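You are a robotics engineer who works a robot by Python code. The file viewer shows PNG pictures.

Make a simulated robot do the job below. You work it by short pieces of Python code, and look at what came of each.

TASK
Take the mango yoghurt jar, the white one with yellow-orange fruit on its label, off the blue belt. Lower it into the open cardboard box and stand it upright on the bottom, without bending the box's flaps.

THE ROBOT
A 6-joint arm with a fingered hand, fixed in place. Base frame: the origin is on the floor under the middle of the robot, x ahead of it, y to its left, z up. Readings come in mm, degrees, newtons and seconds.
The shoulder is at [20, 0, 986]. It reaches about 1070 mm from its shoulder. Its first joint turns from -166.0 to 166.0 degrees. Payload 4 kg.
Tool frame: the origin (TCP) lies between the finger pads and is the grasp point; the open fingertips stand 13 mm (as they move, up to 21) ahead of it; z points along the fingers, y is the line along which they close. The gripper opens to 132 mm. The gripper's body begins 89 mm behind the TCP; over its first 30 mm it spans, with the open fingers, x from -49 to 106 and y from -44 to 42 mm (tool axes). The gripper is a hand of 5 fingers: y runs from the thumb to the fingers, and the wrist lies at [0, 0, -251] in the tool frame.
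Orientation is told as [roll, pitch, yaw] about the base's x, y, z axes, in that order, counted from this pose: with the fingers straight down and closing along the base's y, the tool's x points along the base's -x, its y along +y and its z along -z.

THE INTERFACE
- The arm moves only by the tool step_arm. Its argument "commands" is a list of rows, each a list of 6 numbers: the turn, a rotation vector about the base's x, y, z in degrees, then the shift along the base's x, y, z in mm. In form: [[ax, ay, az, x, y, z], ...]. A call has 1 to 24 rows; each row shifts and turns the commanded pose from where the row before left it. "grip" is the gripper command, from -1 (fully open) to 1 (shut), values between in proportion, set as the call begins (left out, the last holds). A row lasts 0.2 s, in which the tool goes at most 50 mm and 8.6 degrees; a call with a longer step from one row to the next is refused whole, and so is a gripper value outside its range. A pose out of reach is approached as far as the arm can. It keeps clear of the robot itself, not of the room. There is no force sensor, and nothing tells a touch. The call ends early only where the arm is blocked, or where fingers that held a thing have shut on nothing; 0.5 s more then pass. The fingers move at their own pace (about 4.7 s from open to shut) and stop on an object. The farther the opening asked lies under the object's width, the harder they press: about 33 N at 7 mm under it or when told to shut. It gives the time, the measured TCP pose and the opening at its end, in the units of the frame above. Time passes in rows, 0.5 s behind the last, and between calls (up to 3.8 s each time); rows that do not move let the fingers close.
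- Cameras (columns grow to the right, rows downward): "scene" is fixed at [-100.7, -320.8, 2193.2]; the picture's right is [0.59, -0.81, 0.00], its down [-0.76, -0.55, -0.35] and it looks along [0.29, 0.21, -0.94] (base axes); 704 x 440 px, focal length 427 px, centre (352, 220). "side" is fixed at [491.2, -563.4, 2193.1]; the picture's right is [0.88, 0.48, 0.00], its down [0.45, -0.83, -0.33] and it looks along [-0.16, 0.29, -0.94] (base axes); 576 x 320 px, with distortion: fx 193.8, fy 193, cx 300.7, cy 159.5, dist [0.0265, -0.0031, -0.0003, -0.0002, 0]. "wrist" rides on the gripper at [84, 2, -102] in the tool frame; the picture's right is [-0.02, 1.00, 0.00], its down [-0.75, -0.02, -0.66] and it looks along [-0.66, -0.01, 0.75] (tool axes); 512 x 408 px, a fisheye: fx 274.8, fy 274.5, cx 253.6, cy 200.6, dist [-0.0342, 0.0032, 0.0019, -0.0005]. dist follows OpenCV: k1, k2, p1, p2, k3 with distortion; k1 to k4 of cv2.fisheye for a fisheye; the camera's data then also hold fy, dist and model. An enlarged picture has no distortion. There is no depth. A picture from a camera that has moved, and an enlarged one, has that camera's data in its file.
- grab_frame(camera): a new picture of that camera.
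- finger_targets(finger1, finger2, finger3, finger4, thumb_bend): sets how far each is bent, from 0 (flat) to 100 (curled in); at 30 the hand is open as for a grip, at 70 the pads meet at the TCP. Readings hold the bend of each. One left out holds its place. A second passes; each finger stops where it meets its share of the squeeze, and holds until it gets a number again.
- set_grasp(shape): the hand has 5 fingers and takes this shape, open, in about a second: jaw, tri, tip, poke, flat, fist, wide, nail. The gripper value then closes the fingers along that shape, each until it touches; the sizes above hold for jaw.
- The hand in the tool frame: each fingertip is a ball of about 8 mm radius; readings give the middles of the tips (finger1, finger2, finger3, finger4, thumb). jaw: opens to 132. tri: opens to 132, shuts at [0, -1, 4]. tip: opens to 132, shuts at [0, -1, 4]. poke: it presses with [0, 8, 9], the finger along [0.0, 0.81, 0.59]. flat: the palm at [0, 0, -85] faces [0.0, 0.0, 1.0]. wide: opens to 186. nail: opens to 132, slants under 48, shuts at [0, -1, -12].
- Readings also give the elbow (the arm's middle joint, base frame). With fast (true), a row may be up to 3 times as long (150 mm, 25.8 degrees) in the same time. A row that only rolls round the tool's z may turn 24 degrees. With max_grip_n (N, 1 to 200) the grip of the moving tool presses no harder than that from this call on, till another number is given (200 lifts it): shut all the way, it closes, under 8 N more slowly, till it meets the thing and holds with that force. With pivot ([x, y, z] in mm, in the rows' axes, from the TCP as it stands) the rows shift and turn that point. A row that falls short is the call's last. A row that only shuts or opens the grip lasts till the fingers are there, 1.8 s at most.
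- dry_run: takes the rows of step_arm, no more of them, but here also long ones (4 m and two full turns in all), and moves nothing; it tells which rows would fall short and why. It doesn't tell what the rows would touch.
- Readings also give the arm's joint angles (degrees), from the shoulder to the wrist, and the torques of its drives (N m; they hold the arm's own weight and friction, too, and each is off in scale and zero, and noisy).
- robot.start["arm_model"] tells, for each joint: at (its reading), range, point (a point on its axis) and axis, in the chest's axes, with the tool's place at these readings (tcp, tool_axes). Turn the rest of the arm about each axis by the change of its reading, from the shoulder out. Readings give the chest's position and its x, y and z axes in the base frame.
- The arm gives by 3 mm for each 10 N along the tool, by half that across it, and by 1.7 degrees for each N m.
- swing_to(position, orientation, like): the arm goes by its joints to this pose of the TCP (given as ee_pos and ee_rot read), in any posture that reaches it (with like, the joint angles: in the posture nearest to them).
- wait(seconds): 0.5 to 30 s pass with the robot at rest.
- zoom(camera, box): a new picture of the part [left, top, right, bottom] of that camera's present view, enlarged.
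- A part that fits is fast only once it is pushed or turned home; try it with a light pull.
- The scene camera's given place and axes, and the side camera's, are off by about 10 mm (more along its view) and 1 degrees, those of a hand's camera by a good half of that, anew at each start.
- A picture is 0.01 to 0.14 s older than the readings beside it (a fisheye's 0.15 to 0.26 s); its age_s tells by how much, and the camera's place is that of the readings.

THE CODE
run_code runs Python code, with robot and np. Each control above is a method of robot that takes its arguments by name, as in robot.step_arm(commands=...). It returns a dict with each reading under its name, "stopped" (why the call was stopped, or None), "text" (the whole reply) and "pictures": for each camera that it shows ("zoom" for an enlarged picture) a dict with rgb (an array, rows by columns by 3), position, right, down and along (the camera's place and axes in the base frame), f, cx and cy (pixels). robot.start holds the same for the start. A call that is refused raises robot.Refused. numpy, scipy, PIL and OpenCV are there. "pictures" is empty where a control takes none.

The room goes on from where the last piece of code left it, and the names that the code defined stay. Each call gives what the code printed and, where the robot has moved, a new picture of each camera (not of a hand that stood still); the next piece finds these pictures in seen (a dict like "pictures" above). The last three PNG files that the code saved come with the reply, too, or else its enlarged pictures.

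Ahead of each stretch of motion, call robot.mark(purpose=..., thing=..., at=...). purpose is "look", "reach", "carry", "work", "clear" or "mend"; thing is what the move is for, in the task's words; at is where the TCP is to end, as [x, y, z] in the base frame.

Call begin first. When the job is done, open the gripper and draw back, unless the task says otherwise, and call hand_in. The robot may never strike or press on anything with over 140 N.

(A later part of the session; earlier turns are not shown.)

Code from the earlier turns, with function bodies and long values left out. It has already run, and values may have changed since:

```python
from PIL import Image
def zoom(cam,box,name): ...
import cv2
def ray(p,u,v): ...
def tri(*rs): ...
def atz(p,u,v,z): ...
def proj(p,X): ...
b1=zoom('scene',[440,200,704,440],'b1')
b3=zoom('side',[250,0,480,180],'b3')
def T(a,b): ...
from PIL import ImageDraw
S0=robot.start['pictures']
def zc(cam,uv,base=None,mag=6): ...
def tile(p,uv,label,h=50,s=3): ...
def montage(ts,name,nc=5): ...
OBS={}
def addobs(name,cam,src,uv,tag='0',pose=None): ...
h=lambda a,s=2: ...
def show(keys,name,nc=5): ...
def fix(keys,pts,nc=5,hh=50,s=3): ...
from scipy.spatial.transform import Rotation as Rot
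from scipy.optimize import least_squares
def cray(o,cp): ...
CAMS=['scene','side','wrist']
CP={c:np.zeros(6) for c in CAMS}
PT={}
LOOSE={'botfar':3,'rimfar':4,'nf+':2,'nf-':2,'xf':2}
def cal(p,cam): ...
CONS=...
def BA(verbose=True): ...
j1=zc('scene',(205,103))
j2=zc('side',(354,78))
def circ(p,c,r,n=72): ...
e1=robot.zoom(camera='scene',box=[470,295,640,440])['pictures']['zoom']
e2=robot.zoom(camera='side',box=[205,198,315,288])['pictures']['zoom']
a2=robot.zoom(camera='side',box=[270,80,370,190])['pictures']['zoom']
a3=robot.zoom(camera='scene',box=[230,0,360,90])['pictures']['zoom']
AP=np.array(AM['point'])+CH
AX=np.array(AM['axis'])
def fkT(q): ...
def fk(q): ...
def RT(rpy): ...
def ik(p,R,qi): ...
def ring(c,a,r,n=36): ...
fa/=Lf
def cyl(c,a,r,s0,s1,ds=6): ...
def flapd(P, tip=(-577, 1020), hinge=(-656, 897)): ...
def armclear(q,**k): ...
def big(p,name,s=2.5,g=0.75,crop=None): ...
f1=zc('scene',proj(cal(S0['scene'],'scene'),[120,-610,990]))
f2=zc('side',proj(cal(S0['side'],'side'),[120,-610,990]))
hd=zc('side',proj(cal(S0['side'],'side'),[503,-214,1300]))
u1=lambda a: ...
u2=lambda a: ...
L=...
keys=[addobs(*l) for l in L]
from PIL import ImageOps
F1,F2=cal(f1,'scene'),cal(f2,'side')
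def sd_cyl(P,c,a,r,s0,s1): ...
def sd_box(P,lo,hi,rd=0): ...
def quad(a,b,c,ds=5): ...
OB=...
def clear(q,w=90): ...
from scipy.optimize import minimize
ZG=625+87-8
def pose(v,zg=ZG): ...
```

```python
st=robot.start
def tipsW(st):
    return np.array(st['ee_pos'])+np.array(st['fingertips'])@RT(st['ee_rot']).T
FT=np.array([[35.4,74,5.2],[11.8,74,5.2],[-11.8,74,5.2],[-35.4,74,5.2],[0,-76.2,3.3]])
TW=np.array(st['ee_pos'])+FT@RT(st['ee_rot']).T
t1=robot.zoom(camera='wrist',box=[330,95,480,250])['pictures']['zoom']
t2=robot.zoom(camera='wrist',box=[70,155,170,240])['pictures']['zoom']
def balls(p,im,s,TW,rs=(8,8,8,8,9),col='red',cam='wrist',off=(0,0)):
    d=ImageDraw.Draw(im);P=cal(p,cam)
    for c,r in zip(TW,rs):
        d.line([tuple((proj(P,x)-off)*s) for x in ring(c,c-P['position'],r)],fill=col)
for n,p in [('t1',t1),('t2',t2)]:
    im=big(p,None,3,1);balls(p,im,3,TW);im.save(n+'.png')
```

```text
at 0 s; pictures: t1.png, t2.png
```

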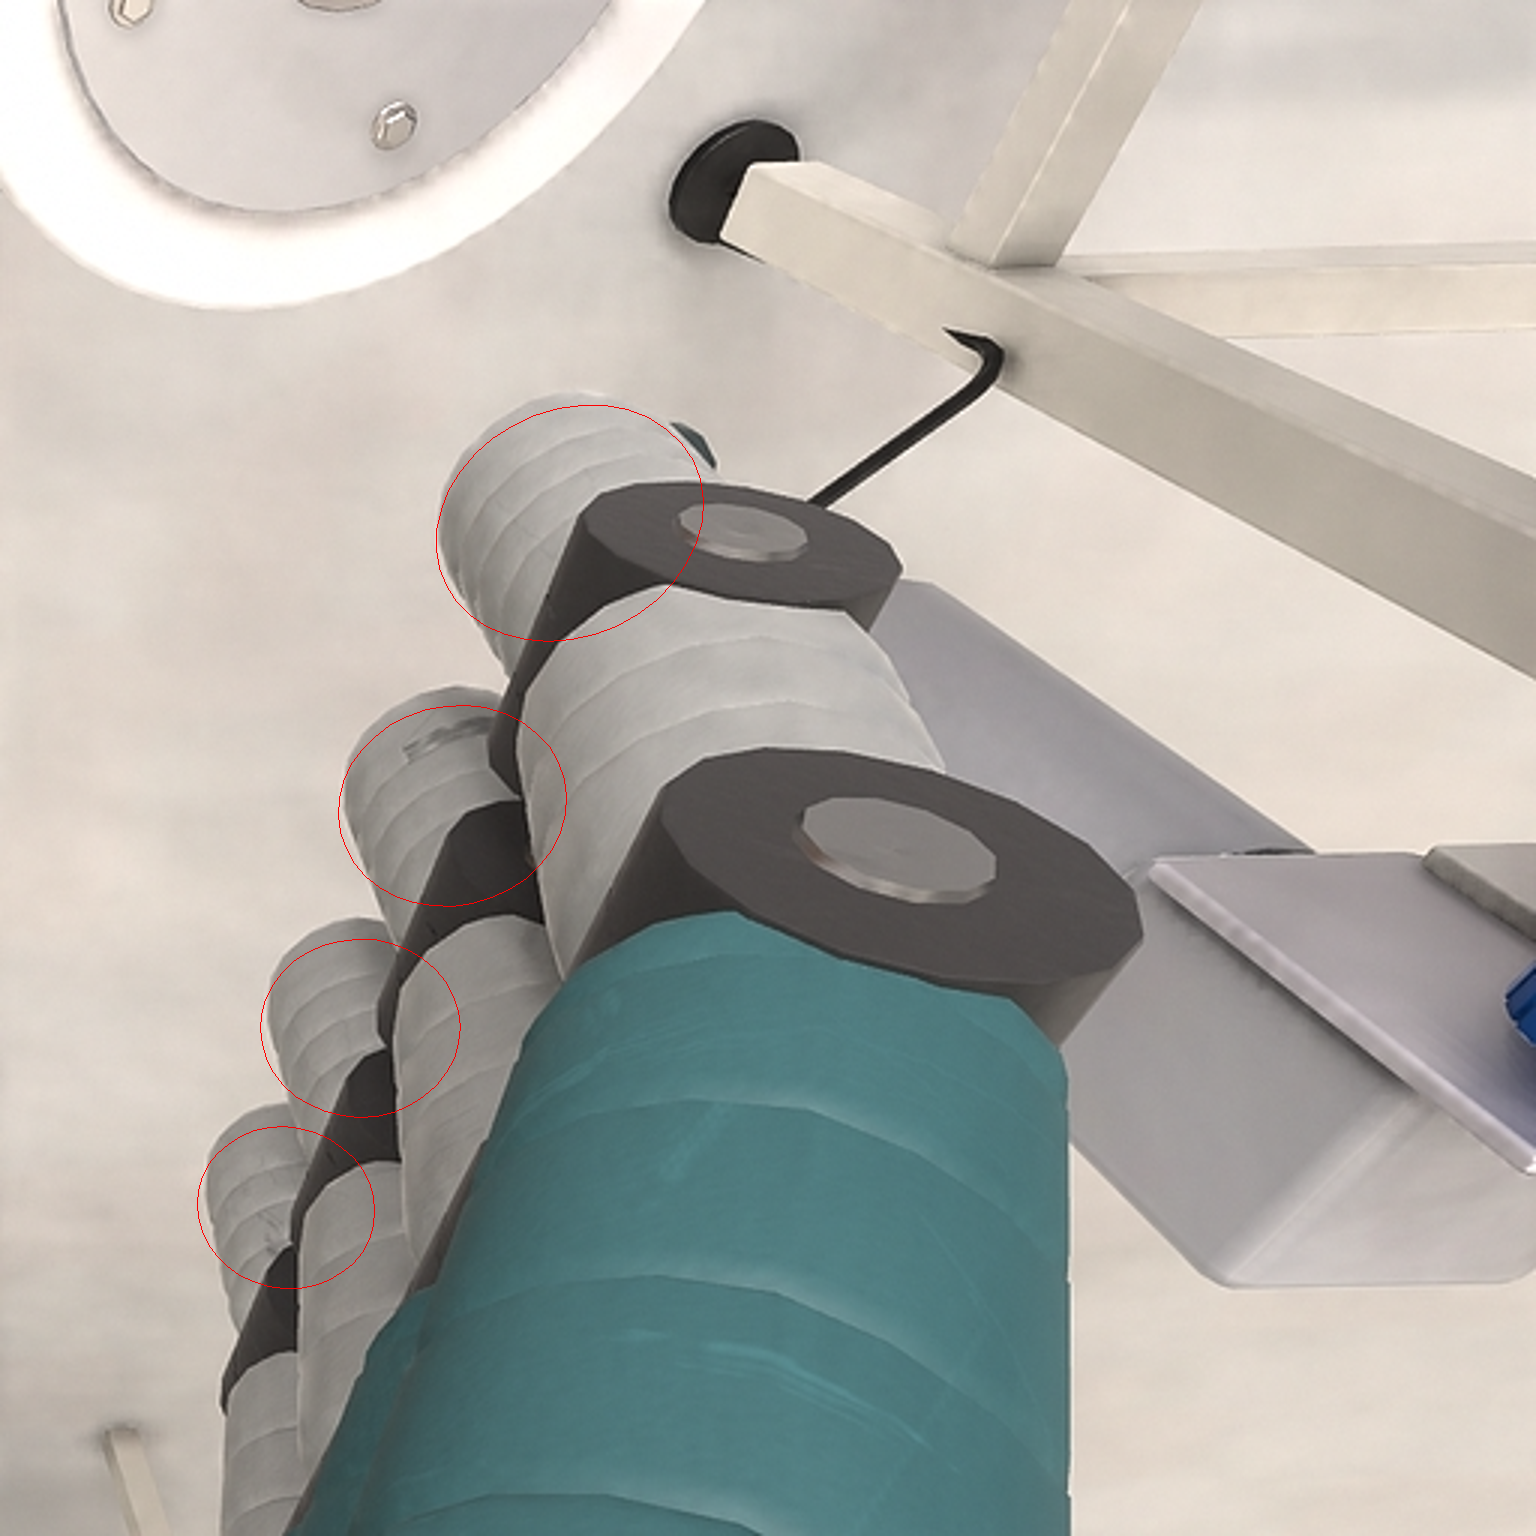

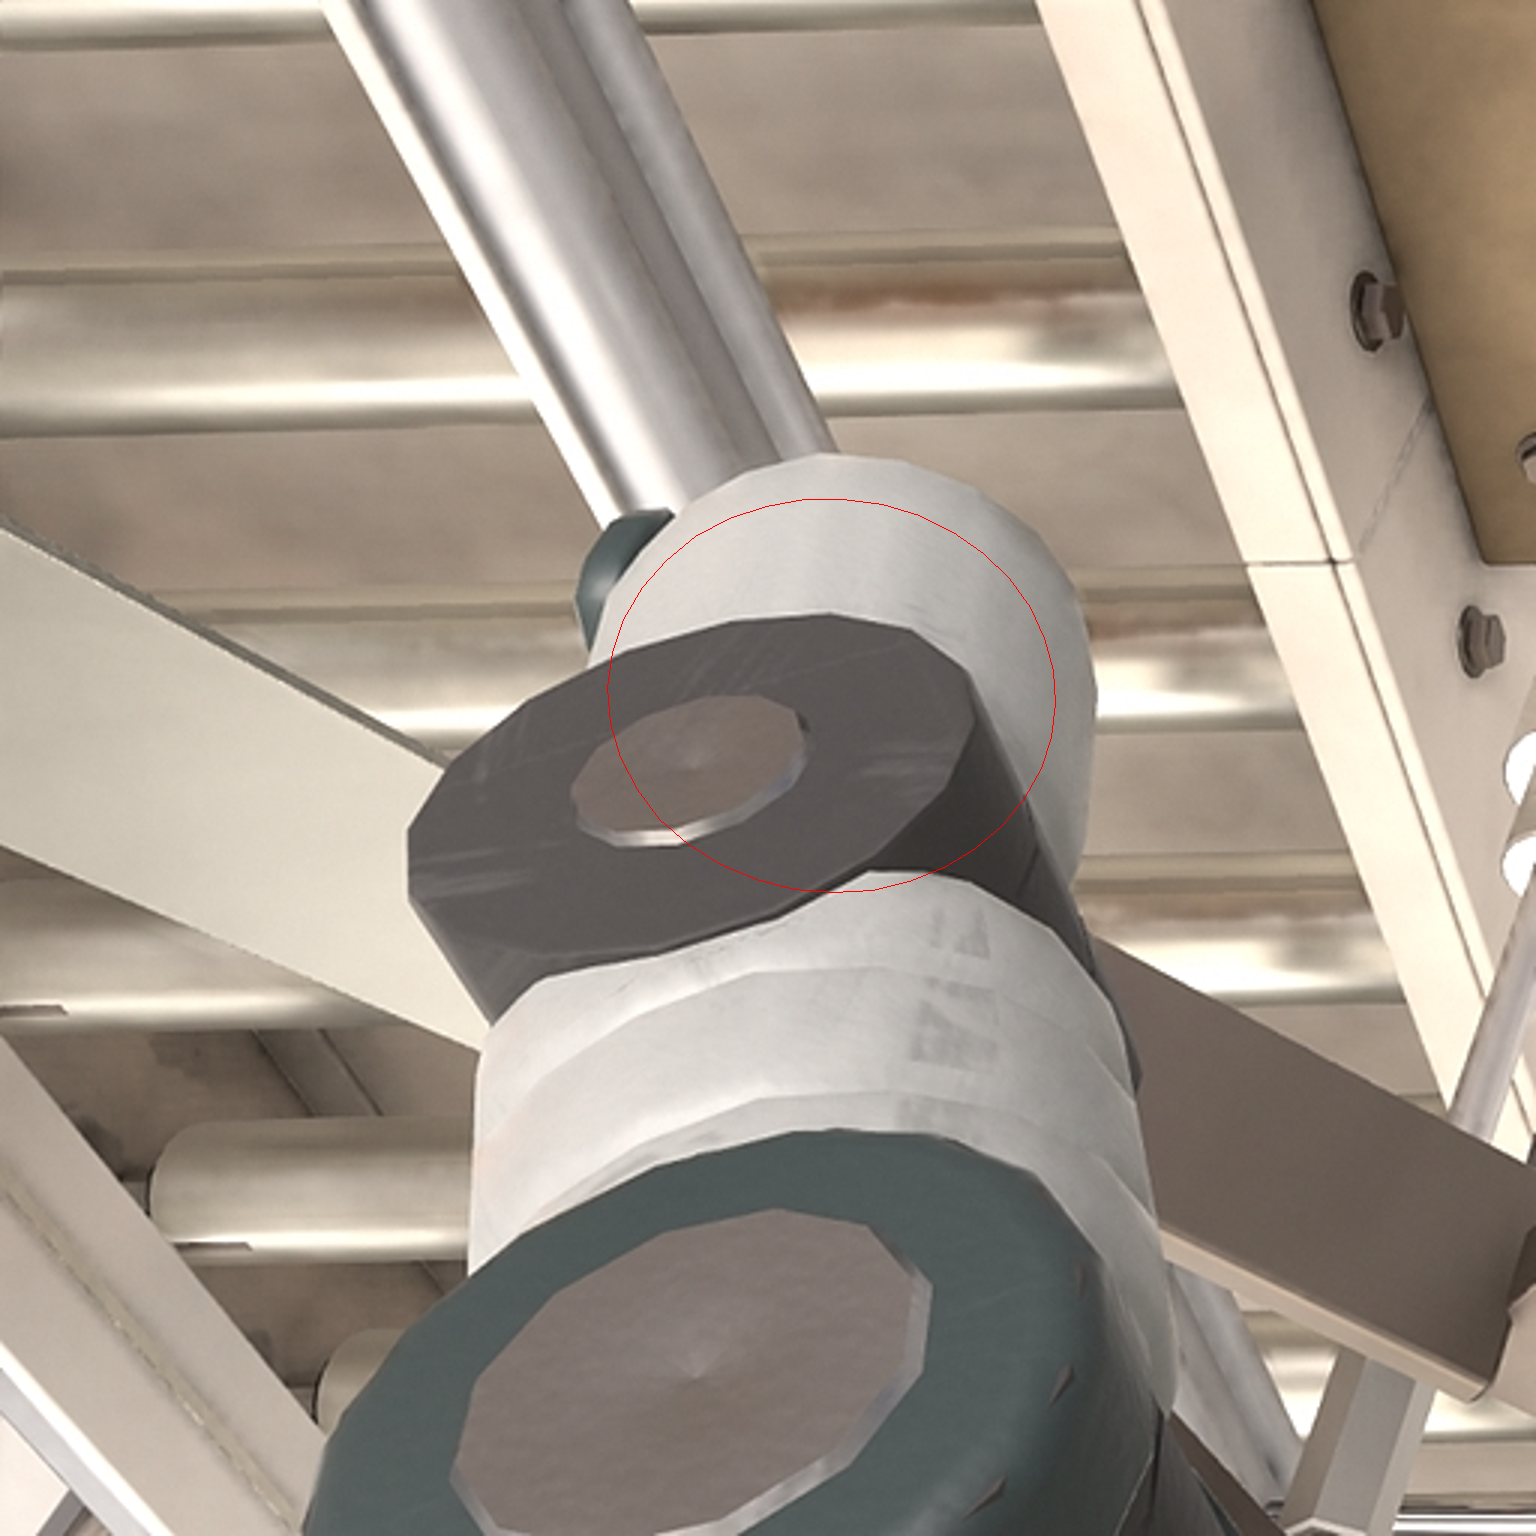

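```python
KNOWN={}
for i,(p,dl) in enumerate([(t1,(2,-11)),(t1,(4,-18)),(t1,(6,-21)),(t1,(6,-21)),(t2,(18,-23))]):
    n='tip%d'%i;uv=proj(cal(p,'wrist'),TW[i])+np.array(dl)/3
    KNOWN[n]=(TW[i].copy(),uv,p)
for n,(X,uv,p) in KNOWN.items():
    OBS[(n,'wrist','0')]=dict(p=p,uv=uv)
    CONS.append(lambda P,n=n,X=X:(P[n]-X)/0.4)
def BA(verbose=True):
    names=sorted({k[0] for k in OBS});names=[n for n in names if sum(k[0]==n for k in OBS)>1 or n in KNOWN]
    X0=[KNOWN[n][0] if n in KNOWN else tri(*[cray(o,CP[k[1]]) for k,o in OBS.items() if k[0]==n])[0] for n in names]
    ob=[(k,o) for k,o in OBS.items() if k[0] in names]
    Rs=np.array([np.stack([o['p']['right'],o['p']['down'],o['p']['along']],1) for k,o in ob])
    Ps=np.array([o['p']['position'] for k,o in ob]);dc=np.array([R.T@ray(o['p'],*o['uv'])[1] for R,(k,o) in zip(Rs,ob)])
    ci=np.array([CAMS.index(k[1]) for k,o in ob]);pi=np.array([names.index(k[0]) for k,o in ob])
    sg=np.array([{'scene':.0005,'side':.0008,'wrist':.002}[k[1]]*LOOSE.get(k[0],1) for k,o in ob])
    def rs(x):
        C=x[:18].reshape(3,6);X=x[18:].reshape(-1,3)
        P=Ps+np.einsum('nij,nj->ni',Rs,C[ci,3:]);d=np.einsum('nij,nj->ni',Rs,Rot.from_rotvec(np.radians(C[ci,:3])).apply(dc))
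        v=X[pi]-P;v/=np.linalg.norm(v,axis=1)[:,None]
        r=[(np.cross(v,d)/sg[:,None]).ravel(),(C/np.array([[.7,.7,.7,7,7,14]]*2+[[.4,.4,.4,4,4,7]])).ravel()]
        PP=dict(zip(names,X));r+= [np.array(c(PP),float) for c in CONS]
        return np.concatenate(r)
    s=least_squares(rs,np.concatenate([np.concatenate([CP[c] for c in CAMS]),np.ravel(X0)]),loss='soft_l1',f_scale=2)
    sd=np.sqrt(np.diag(np.linalg.inv(s.jac.T@s.jac)))
    for i,c in enumerate(CAMS): CP[c]=s.x[6*i:6*i+6];print(c,CP[c].round(2),sd[6*i:6*i+6].round(2))
    e=np.linalg.norm(s.fun[:3*len(ob)].reshape(-1,3),axis=1)
    for i,n in enumerate(names):
        PT[n]=s.x[18+3*i:21+3*i]
        if verbose is True or (verbose and n in verbose): print(n,PT[n].round(1),sd[18+3*i:21+3*i].round(1),e[pi==i].round(1))
    print('cons',s.fun[3*len(ob)+18:].round(1))
BA(['jar','fe2','nf-o','rail'])
print('head',tri(ray(cal(S0['scene'],'scene'),182,176),ray(cal(b3,'side'),274/2,138/2)))
def ease(n,a=3,b=4):
    v=np.ones(n)
    for i in range(a): v[i]=min(v[i],(i+1)/(a+1))
    for i in range(b): v[-1-i]=min(v[-1-i],(i+1)/(b+1))
    return np.r_[0,np.cumsum(v)/v.sum()]
def bez(C,n=400):
    from scipy.special import comb
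    C=np.array(C,float);t=np.linspace(0,1,n)[:,None];m=len(C)-1
    return sum(comb(m,i)*t**i*(1-t)**(m-i)*C[i] for i in range(m+1))
def resample(P,s):
    L=np.r_[0,np.cumsum(np.linalg.norm(np.diff(P,axis=0),axis=1))]
    return np.stack([np.interp(s*L[-1],L,P[:,i]) for i in range(3)],1)
p0=np.array(st['ee_pos']);J=PT['jar'];tgt=np.array([J[0],J[1],J[2]+75])
s=ease(22);P=resample(bez([p0,[500,150,1200],[J[0]+40,J[1]-70,1200],tgt]),s)
rows=np.c_[np.zeros((22,2)),np.diff(s)*90,np.diff(P,axis=0)]
print(np.linalg.norm(rows[:,3:],axis=1).max(),tgt)
print(robot.dry_run(commands=rows.tolist())['text'])
```

```text
scene [ 0.05  0.25  0.69 -1.59 -2.06  2.85] [0.16 0.18 0.23 3.92 3.87 7.84]
side [ 0.34 -0.22 -0.59  5.82  3.56  0.19] [0.19 0.18 0.22 3.15 3.86 7.36]
wrist [ 0.03 -0.02  0.26 -1.22  1.03 -5.44] [0.23 0.25 0.17 0.84 0.62 0.57]
fe2 [ 212.1 -940.3  625.6] [3.9 5.9 6.4] [0.1 0.1]
jar [ 325.8  578.3 1040.1] [4.5 6.6 4.9] [0.2 0.4]
nf-o [  71.1 -578.2 1019.2] [3.4 3.7 4.2] [0.2 0.3]
rail [ 812.2  487.8 1037.1] [5.2 6.2 4.8] [0.6 1. ]
cons [-0.1 -0.3 -0.1 -0.  -0.1  0.5 -0.  -0.2  0.2 -0.   0.1  0.8 -0.   0.3  0.  -0.   0.  -0.4  0.2 -0.2 -0.5  0.2 -0.4  0.  -0.3  0.2]
head (array([   4.5,  118.8, 1519.9]), [0.4, 0.4])
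44.93094384095554 [ 325.80071881  578.29432743 1115.07041069]
every row is in reach
fingertips at the last pose, as now bent (base frame): [[252.0, 543.0, 1110.0], [252.0, 566.0, 1110.0], [252.0, 590.0, 1110.0], [252.0, 613.0, 1110.0], [402.0, 577.0, 1112.0]]
at 0 s; pictures: scene, wrist, side
```

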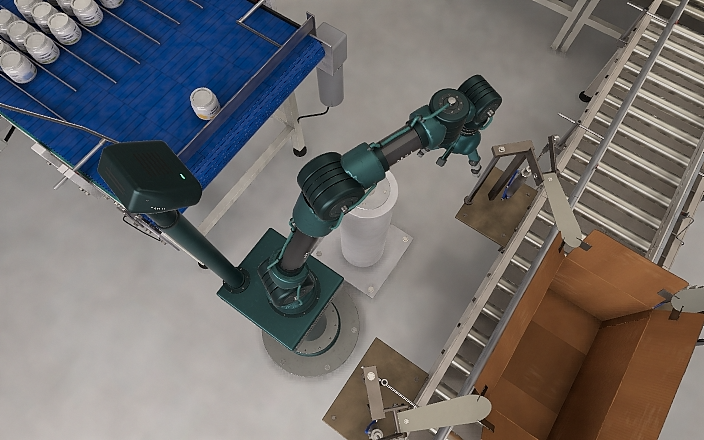

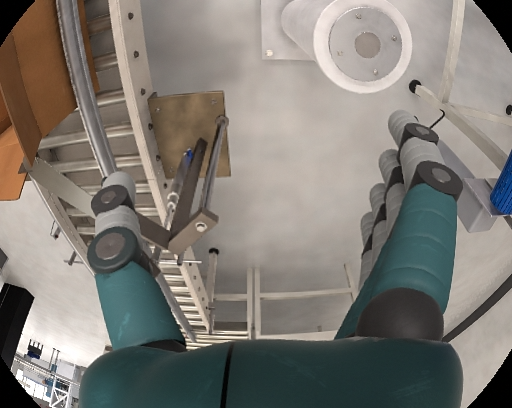

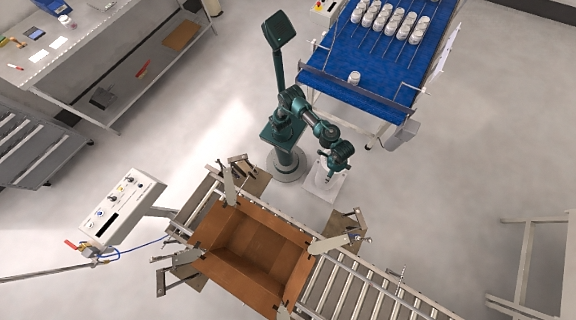

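```python
tgt=np.array([325.8,578.3,1100.])
n=23;s=ease(n);P=resample(bez([p0,[575,120,1200],[J[0]+50,J[1]-50,1200],tgt]),s)
rows=np.c_[np.zeros((n,2)),np.diff(s)*90,np.diff(P,axis=0)]
print(np.linalg.norm(rows[:,3:],axis=1).max())
robot.mark(purpose='reach',thing='mango yoghurt jar',at=[325.8,578.3,1044])
r=robot.step_arm(commands=rows.tolist(),grip=-0.5)
print(r['text']);CMD=tgt.copy();R1=r
```

```text
43.55188636986992
time: 5.0
ee_pos: [324.7, 577.2, 1098.9]
ee_rot: [0.1, 0.3, 90.0]
gripper_width: 98.7
shape: jaw
bend: [40.0, 40.0, 40.0, 40.0, 41.0]
fingertips: [[34.9, 58.4, 4.4], [12.2, 58.0, 5.0], [-12.4, 58.5, 4.5], [-35.2, 58.0, 5.1], [-0.1, -58.4, 3.0]]
joint angles: [-62.3, 35.3, 0.0, 58.3, 1.0, 86.6, -118.8]
joint torques: [-2.91, -30.47, -2.53, -10.88, -0.45, -0.21, 0.31]
elbow: [157.2, 261.9, 1334.1]
joints allow a turn about the tool's z of: [300.0, -60.0]
chest position: [-1.4, 1.4, 986.1]
chest axes: [[1.0, 0.0, 0.0], [0.0, 1.0, 0.0], [0.0, 0.0, 1.0]]
at 5 s; pictures: scene, wrist, side
```

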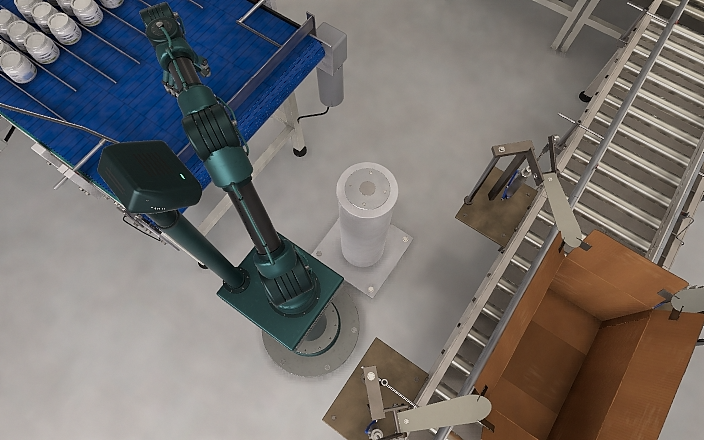

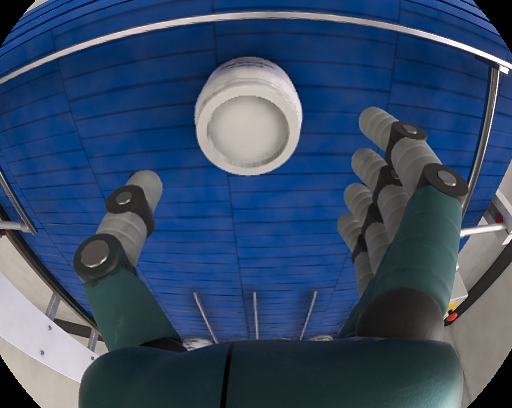

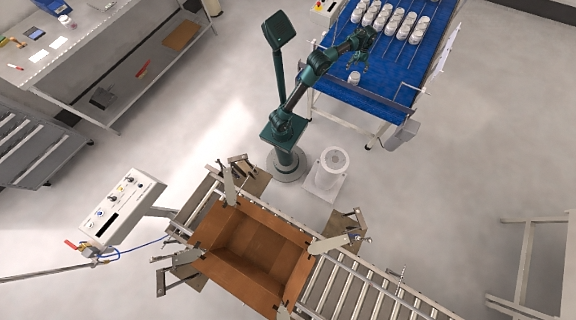

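```python
CUR=seen;S1=seen
k1=robot.zoom(camera='wrist',box=[180,45,320,185])['pictures']['zoom']
im=big(k1,None,3,1);d=ImageDraw.Draw(im)
for dz,rr,col in [(0,35.5,'red'),(0,28.7,'red'),(-12,37,'green'),(-35,43.5,'cyan'),(-76,43.5,'yellow')]:
    d.line([tuple(a*3) for a in circ(cal(k1,'wrist'),J+[0,0,dz],rr)],fill=col)
im.save('k1.png')
# belt, top-down rectified from each camera
def rect(p,cam,z,x0,x1,y0,y1,s=3):
    P=cal(p,cam);X,Y=np.meshgrid(np.arange(x0,x1,1/s),np.arange(y1,y0,-1/s))
    V=np.stack([X,Y,np.full_like(X,z)],-1)-P['position'];c=np.stack([V@P['right'],V@P['down'],V@P['along']],-1)
    if P.get('model')=='fisheye':
        K=np.array([[P['f'],0,P['cx']],[0,P['fy'],P['cy']],[0,0,1.]])
        uv=cv2.fisheye.projectPoints(c.reshape(1,-1,3),np.zeros(3),np.zeros(3),K,np.array(P['dist']))[0].reshape(X.shape+(2,))
    else: uv=c[...,:2]/c[...,2:]*P['f']+[P['cx'],P['cy']]
    uv=(uv-0.5).astype(np.float32)
    return cv2.remap(P['rgb'],uv[...,0],uv[...,1],cv2.INTER_CUBIC)
k2=robot.zoom(camera='wrist',box=[130,20,370,260])['pictures']['zoom']
ims=[rect(p,c,952,230,420,500,800) for p,c in [(j1,'scene'),(j2,'side'),(k2,'wrist')]]
cl=cv2.createCLAHE(6,(4,6))
Image.fromarray(np.concatenate([cl.apply(a[...,2]) for a in ims],1)).save('rb.png')
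hd=zc('side',proj(cal(S0['side'],'side'),[325,578,1170]));big(hd,'hd.png',4,crop=(130,0,450,320))
```

```text
at 5 s; pictures: k1.png, rb.png, hd.png
```

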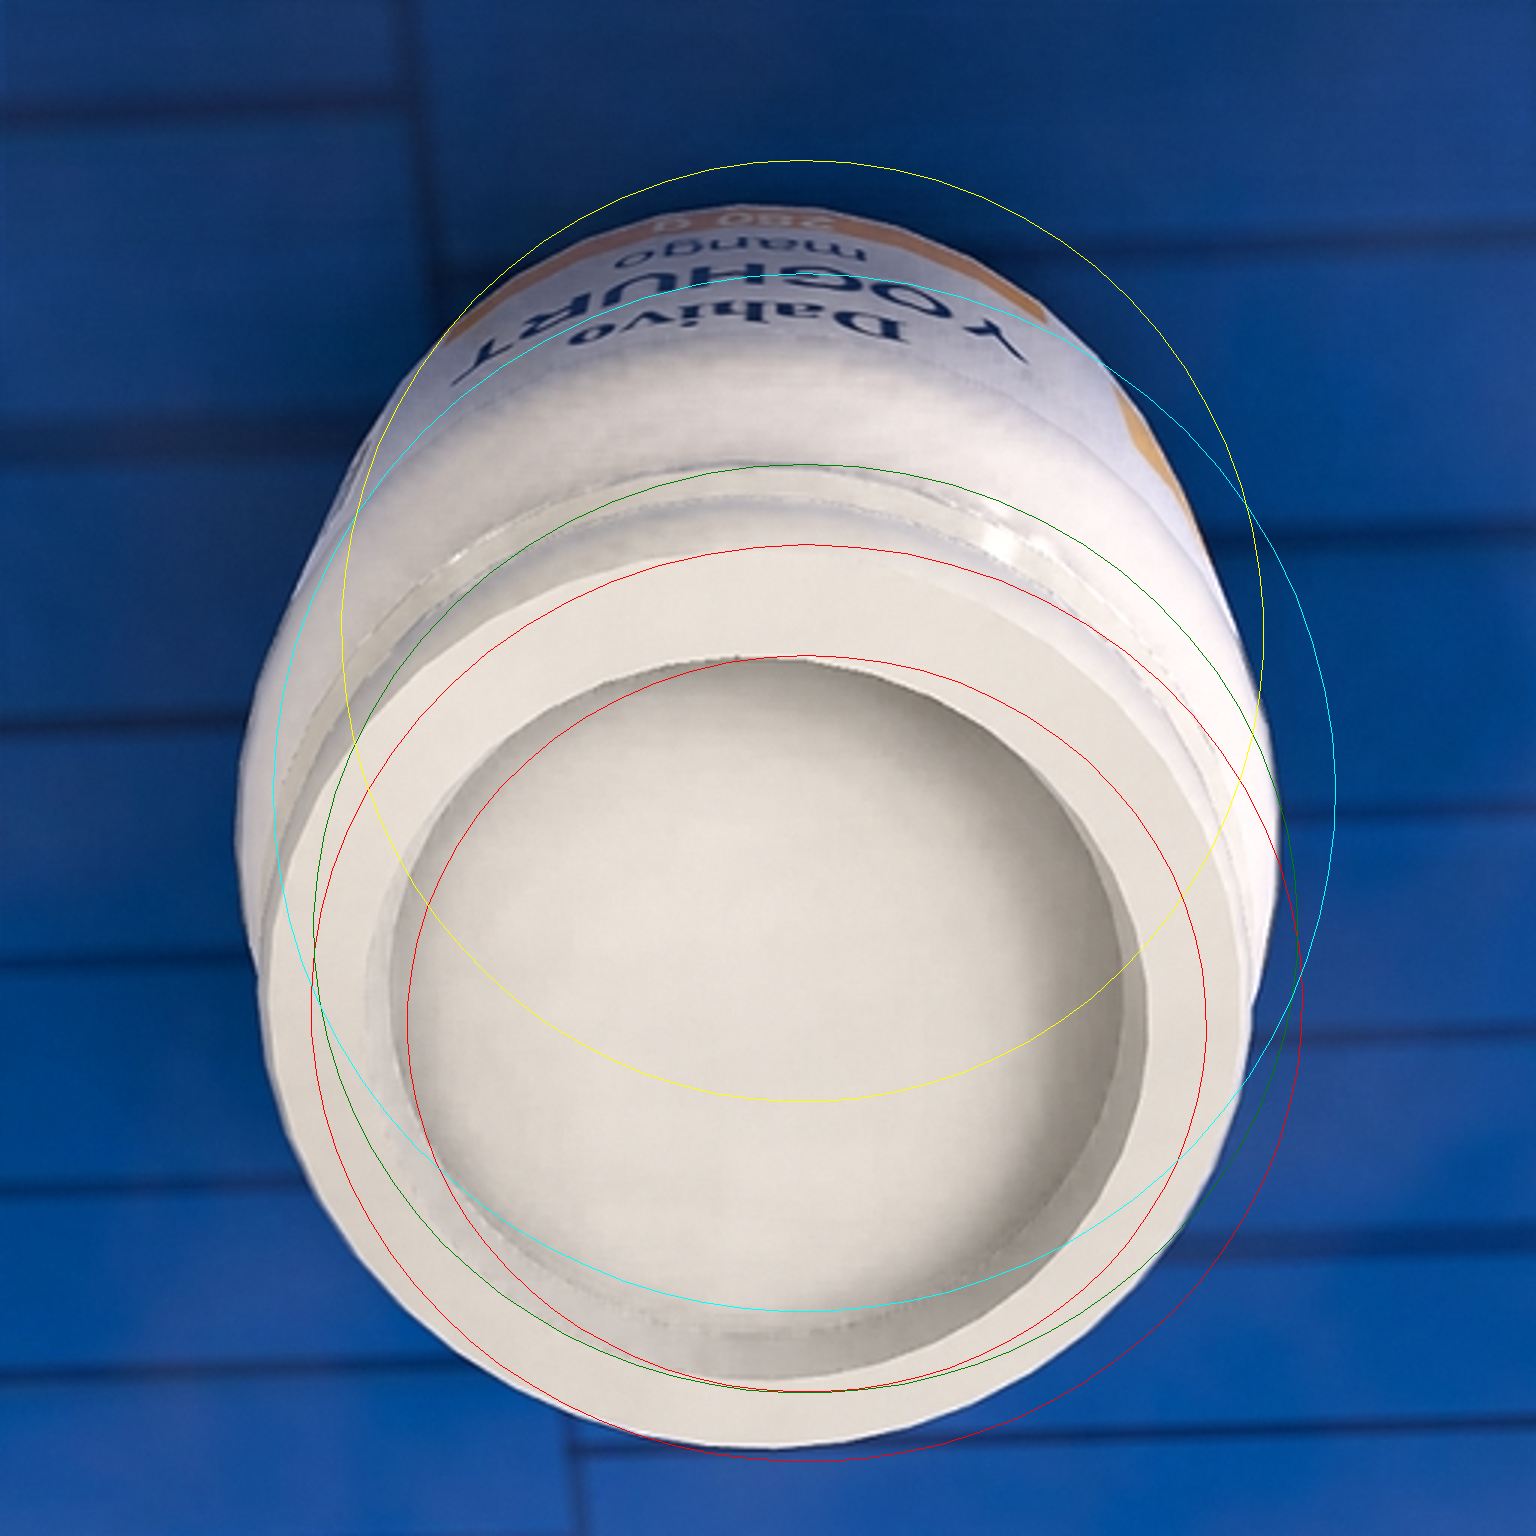

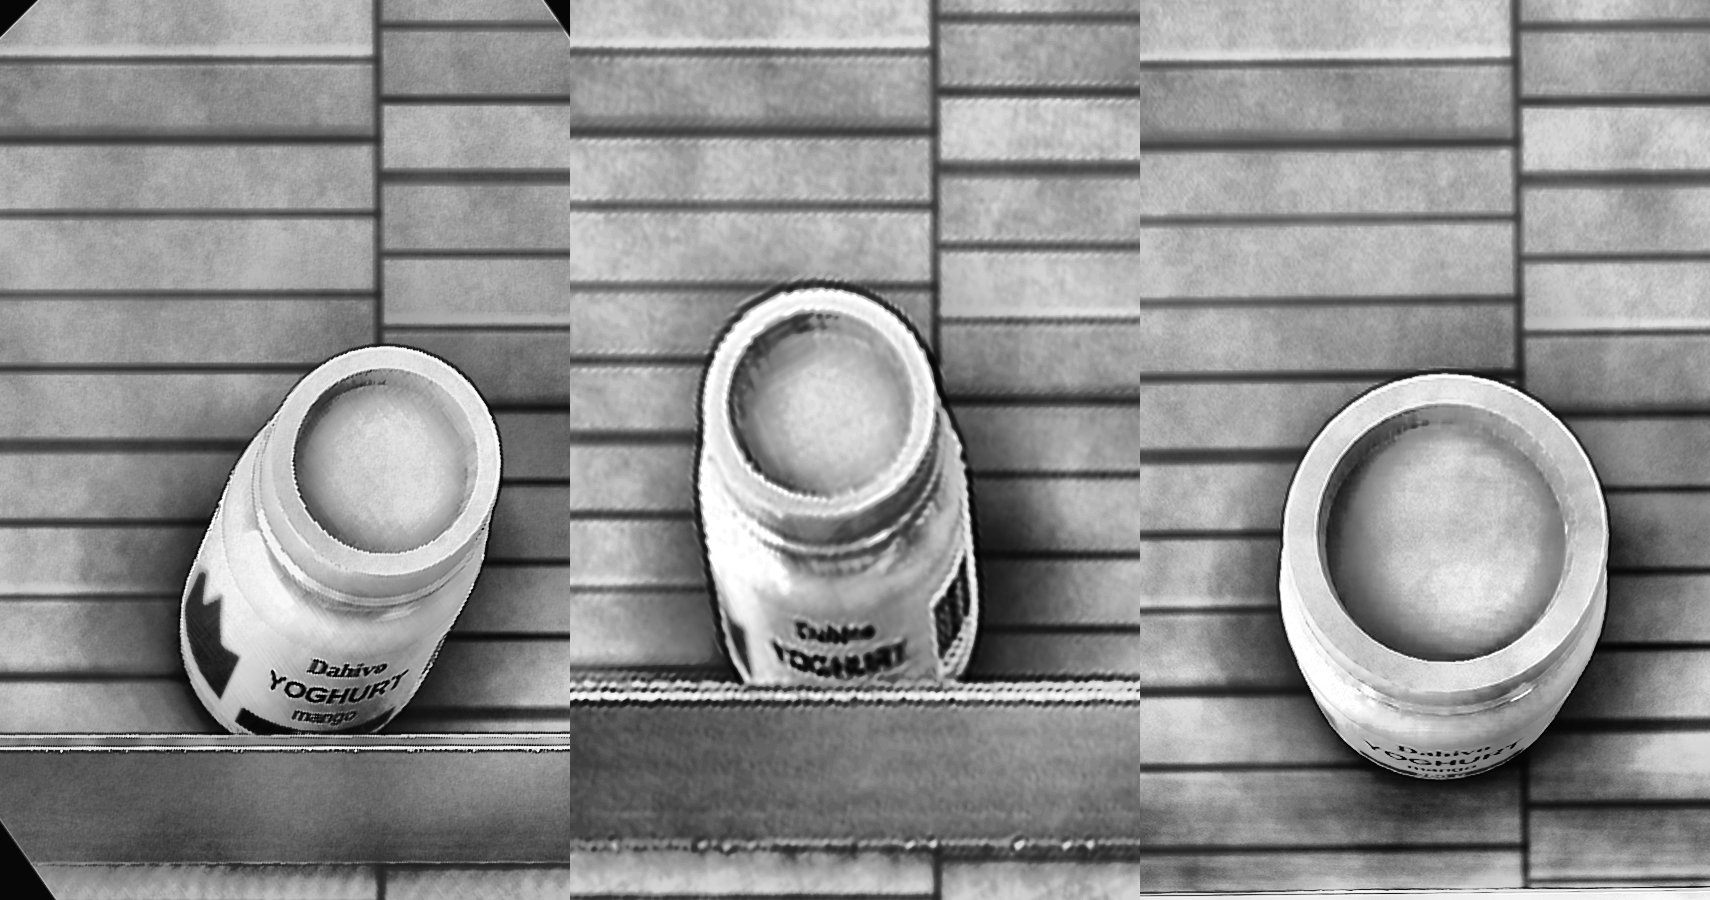

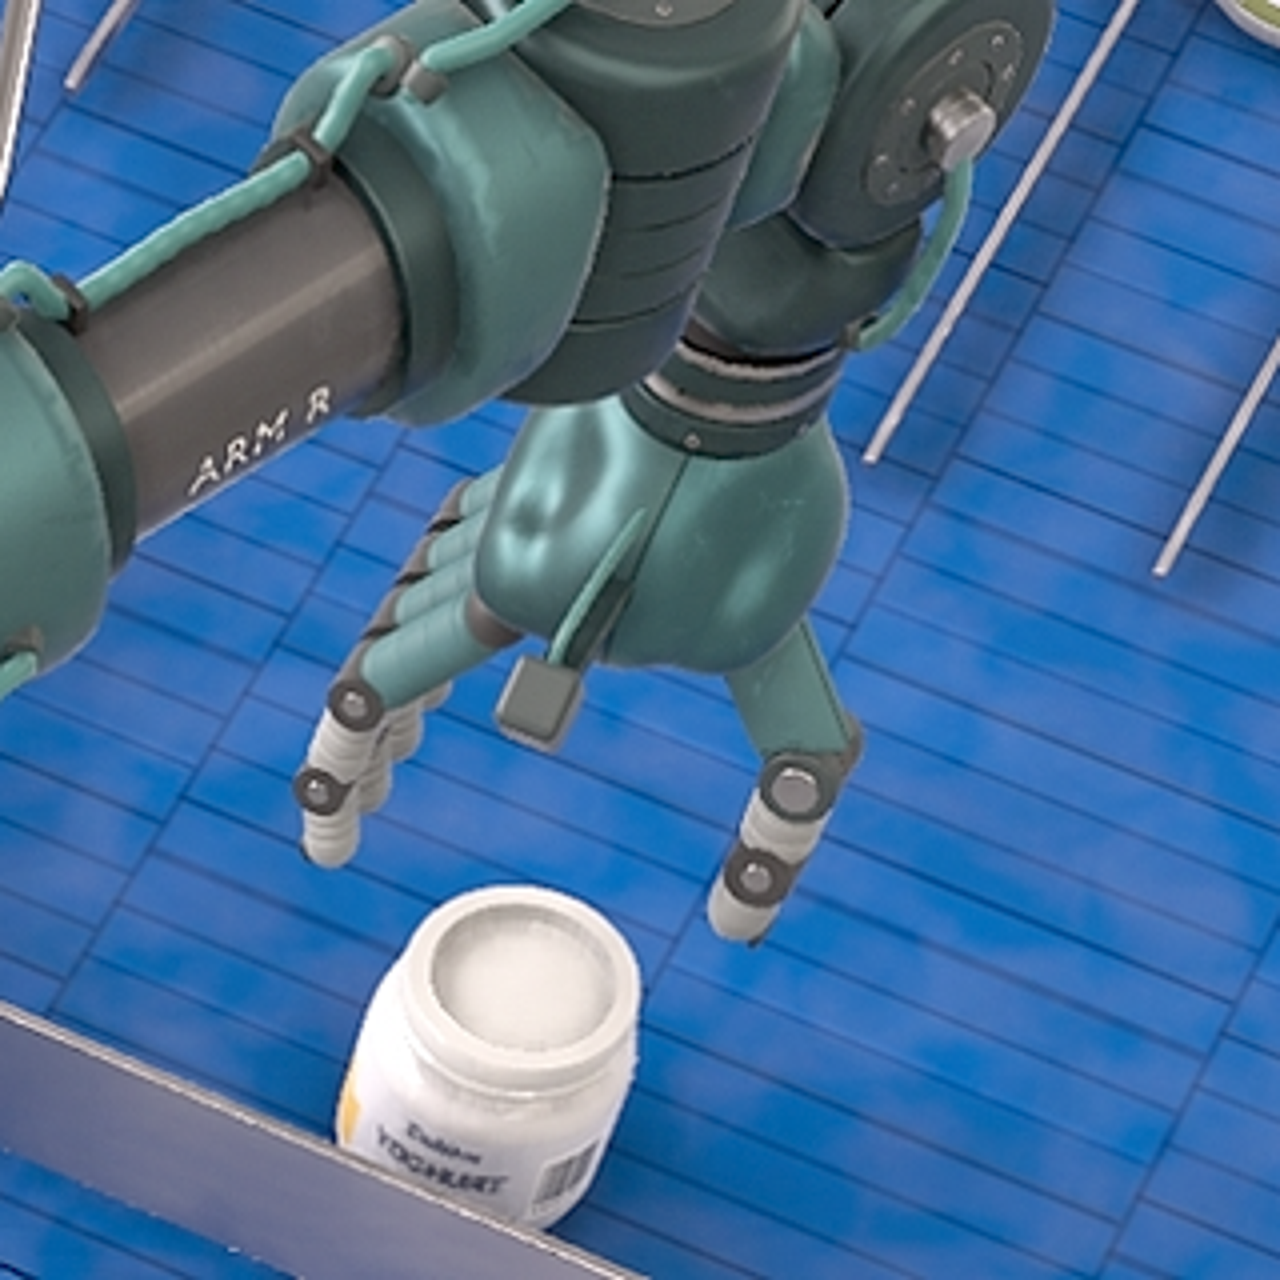

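```python
for n,pts in dict(bA=[(378,60),(365,50),(375,62)],bB=[(379,177),(365,168),(377,179)],bC=[(379,294),(366,286),(379,298)],bD=[(379,329),(366,320),(380,333)]).items():
    for (p,c),(u,v) in zip([(j1,'scene'),(j2,'side'),(k2,'wrist')],pts):
        OBS[(n,c,'1')]=dict(p=p,uv=proj(cal(p,c),[230+(u-.5)/3,800-(v-.5)/3,952]))
OBS[('jar','wrist','1')]=dict(p=k1,uv=proj(cal(k1,'wrist'),J)+np.array([-52,-5])/3)
BA(['jar','fe2','nf-o','rail','bA','bB','bC','bD'])
J=PT['jar']
print(fk(R1['joint angles'])[0],R1['ee_pos'])
for nm,S,stt in [('0',S0,st),('1',S1,R1)]:
    Rr=RT(stt['ee_rot']);w=S['wrist'];print(Rr.T@(w['position']-stt['ee_pos']),Rr.T@w['along'],Rr.T@w['right'])
print(k1['position'],S1['wrist']['position'],R1['pictures']['wrist']['position'])
prof=[(0,35,'red'),(0,28.3,'red'),(-9,35.5,'blue'),(-11,37.2,'green'),(-33,41.7,'cyan'),(-70,41.7,'yellow'),(-79,39,'magenta')]
ims=[]
for cam,p,bx,s_ in [('scene',j1,(250,105,470,325),4),('wrist',k1,(36,56,476,496),2)]:
    im=Image.fromarray(p['rgb']).crop(bx);im=im.resize((im.width*s_,im.height*s_),Image.BICUBIC);d=ImageDraw.Draw(im)
    for dz,rr,col in prof:
        q=(circ(cal(p,cam),J+[0,0,dz],rr)-bx[:2])*s_;d.line([tuple(a) for a in q],fill=col)
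    ims.append(im)
montage(ims,'jj.png',2)
o1=zc('side',proj(cal(S0['side'],'side'),[560,1050,1000]));big(o1,'o1.png',3,1)
o2=zc('scene',(40,55));big(o2,'o2.png',2.5,1)
```

```text
scene [-0.    0.36  0.79 -3.16 -3.87  3.38] [0.14 0.12 0.1  3.2  3.31 3.18]
side [ 0.22 -0.2  -0.45  5.92  1.89  0.44] [0.12 0.13 0.13 2.78 3.01 3.61]
wrist [-0.03 -0.22  0.29 -0.59  0.84 -5.44] [0.18 0.21 0.12 0.72 0.51 0.57]
bA [355.1 771.4 959.8] [1.2 3.8 3.8] [0.4 0.6 0.7]
bB [355.2 732.2 960.7] [1.1 3.8 4.1] [0.2 0.3 0.3]
bC [355.8 694.7 959.5] [1.1 3.5 4.3] [0.2 0.  0.2]
bD [356.  683.6 959.2] [1.  3.4 4.2] [0.4 0.2 0.3]
fe2 [ 211.2 -941.3  625.6] [3.1 3.9 4.5] [0.1 0.1]
jar [ 329.5  579.7 1036.5] [0.5 1.6 2.8] [0.4 0.9 0.5]
nf-o [  71.  -578.  1019.4] [2.1 2.3 3.6] [0.2 0.3]
rail [ 814.7  486.5 1035.6] [2.8 3.  4. ] [0.5 0.8]
cons [ 0.2 -0.2 -0.  -0.  -0.2  0.5  0.  -0.5  0.2 -0.   0.1  0.9  0.1  0.4  0.1  0.   0.1 -0.4  0.2 -0.2 -0.5  0.1 -0.4 -0.1 -0.3  0.1]
[ 325.52516929  578.14365394 1100.25024501] [324.7, 577.2, 1098.9]
[  83.1    1.9 -102.2] [-0.6591 -0.0131  0.752 ] [-0.0206  0.9998 -0.0006]
[  81.83871343    1.3791961  -102.6706521 ] [-0.65825047 -0.0120138   0.75274392] [-0.01928612  0.99980319 -0.00095604]
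Traceback (most recent call last):
  File "code17", line 10, in <module>
    print(k1['position'],S1['wrist']['position'],R1['pictures']['wrist']['position'])
                                                 ~~~~~~~~~~~~~~^^^^^^^^^
KeyError: 'wrist'
at 5 s; pictures: none, as the robot has not moved
```

```python
print(k1['position'],S1['wrist']['position'])
prof=[(0,35.6,'red'),(0,28.8,'red'),(-9,35.8,'blue'),(-11,37.4,'green'),(-33,42.5,'cyan'),(-70,42.5,'yellow'),(-79,40,'magenta')]
ims=[]
for cam,p,bx,s_ in [('scene',j1,(250,105,470,325),4),('wrist',k1,(36,56,476,496),2)]:
    im=Image.fromarray(p['rgb']).crop(bx);im=im.resize((im.width*s_,im.height*s_),Image.BICUBIC);d=ImageDraw.Draw(im)
    for dz,rr,col in prof:
        q=(circ(cal(p,cam),J+[0,0,dz],rr)-bx[:2])*s_;d.line([tuple(a) for a in q],fill=col)
    ims.append(im)
montage(ims,'jj.png',2)
o1=zc('side',proj(cal(S0['side'],'side'),[560,1100,1000]));big(o1,'o1.png',3,1)
o2=zc('scene',(40,55));big(o2,'o2.png',2.5,1)
```

```text
[ 323.5  495.9 1202. ] [ 323.5  495.9 1202. ]
at 5 s; pictures: jj.png, o1.png, o2.png
```

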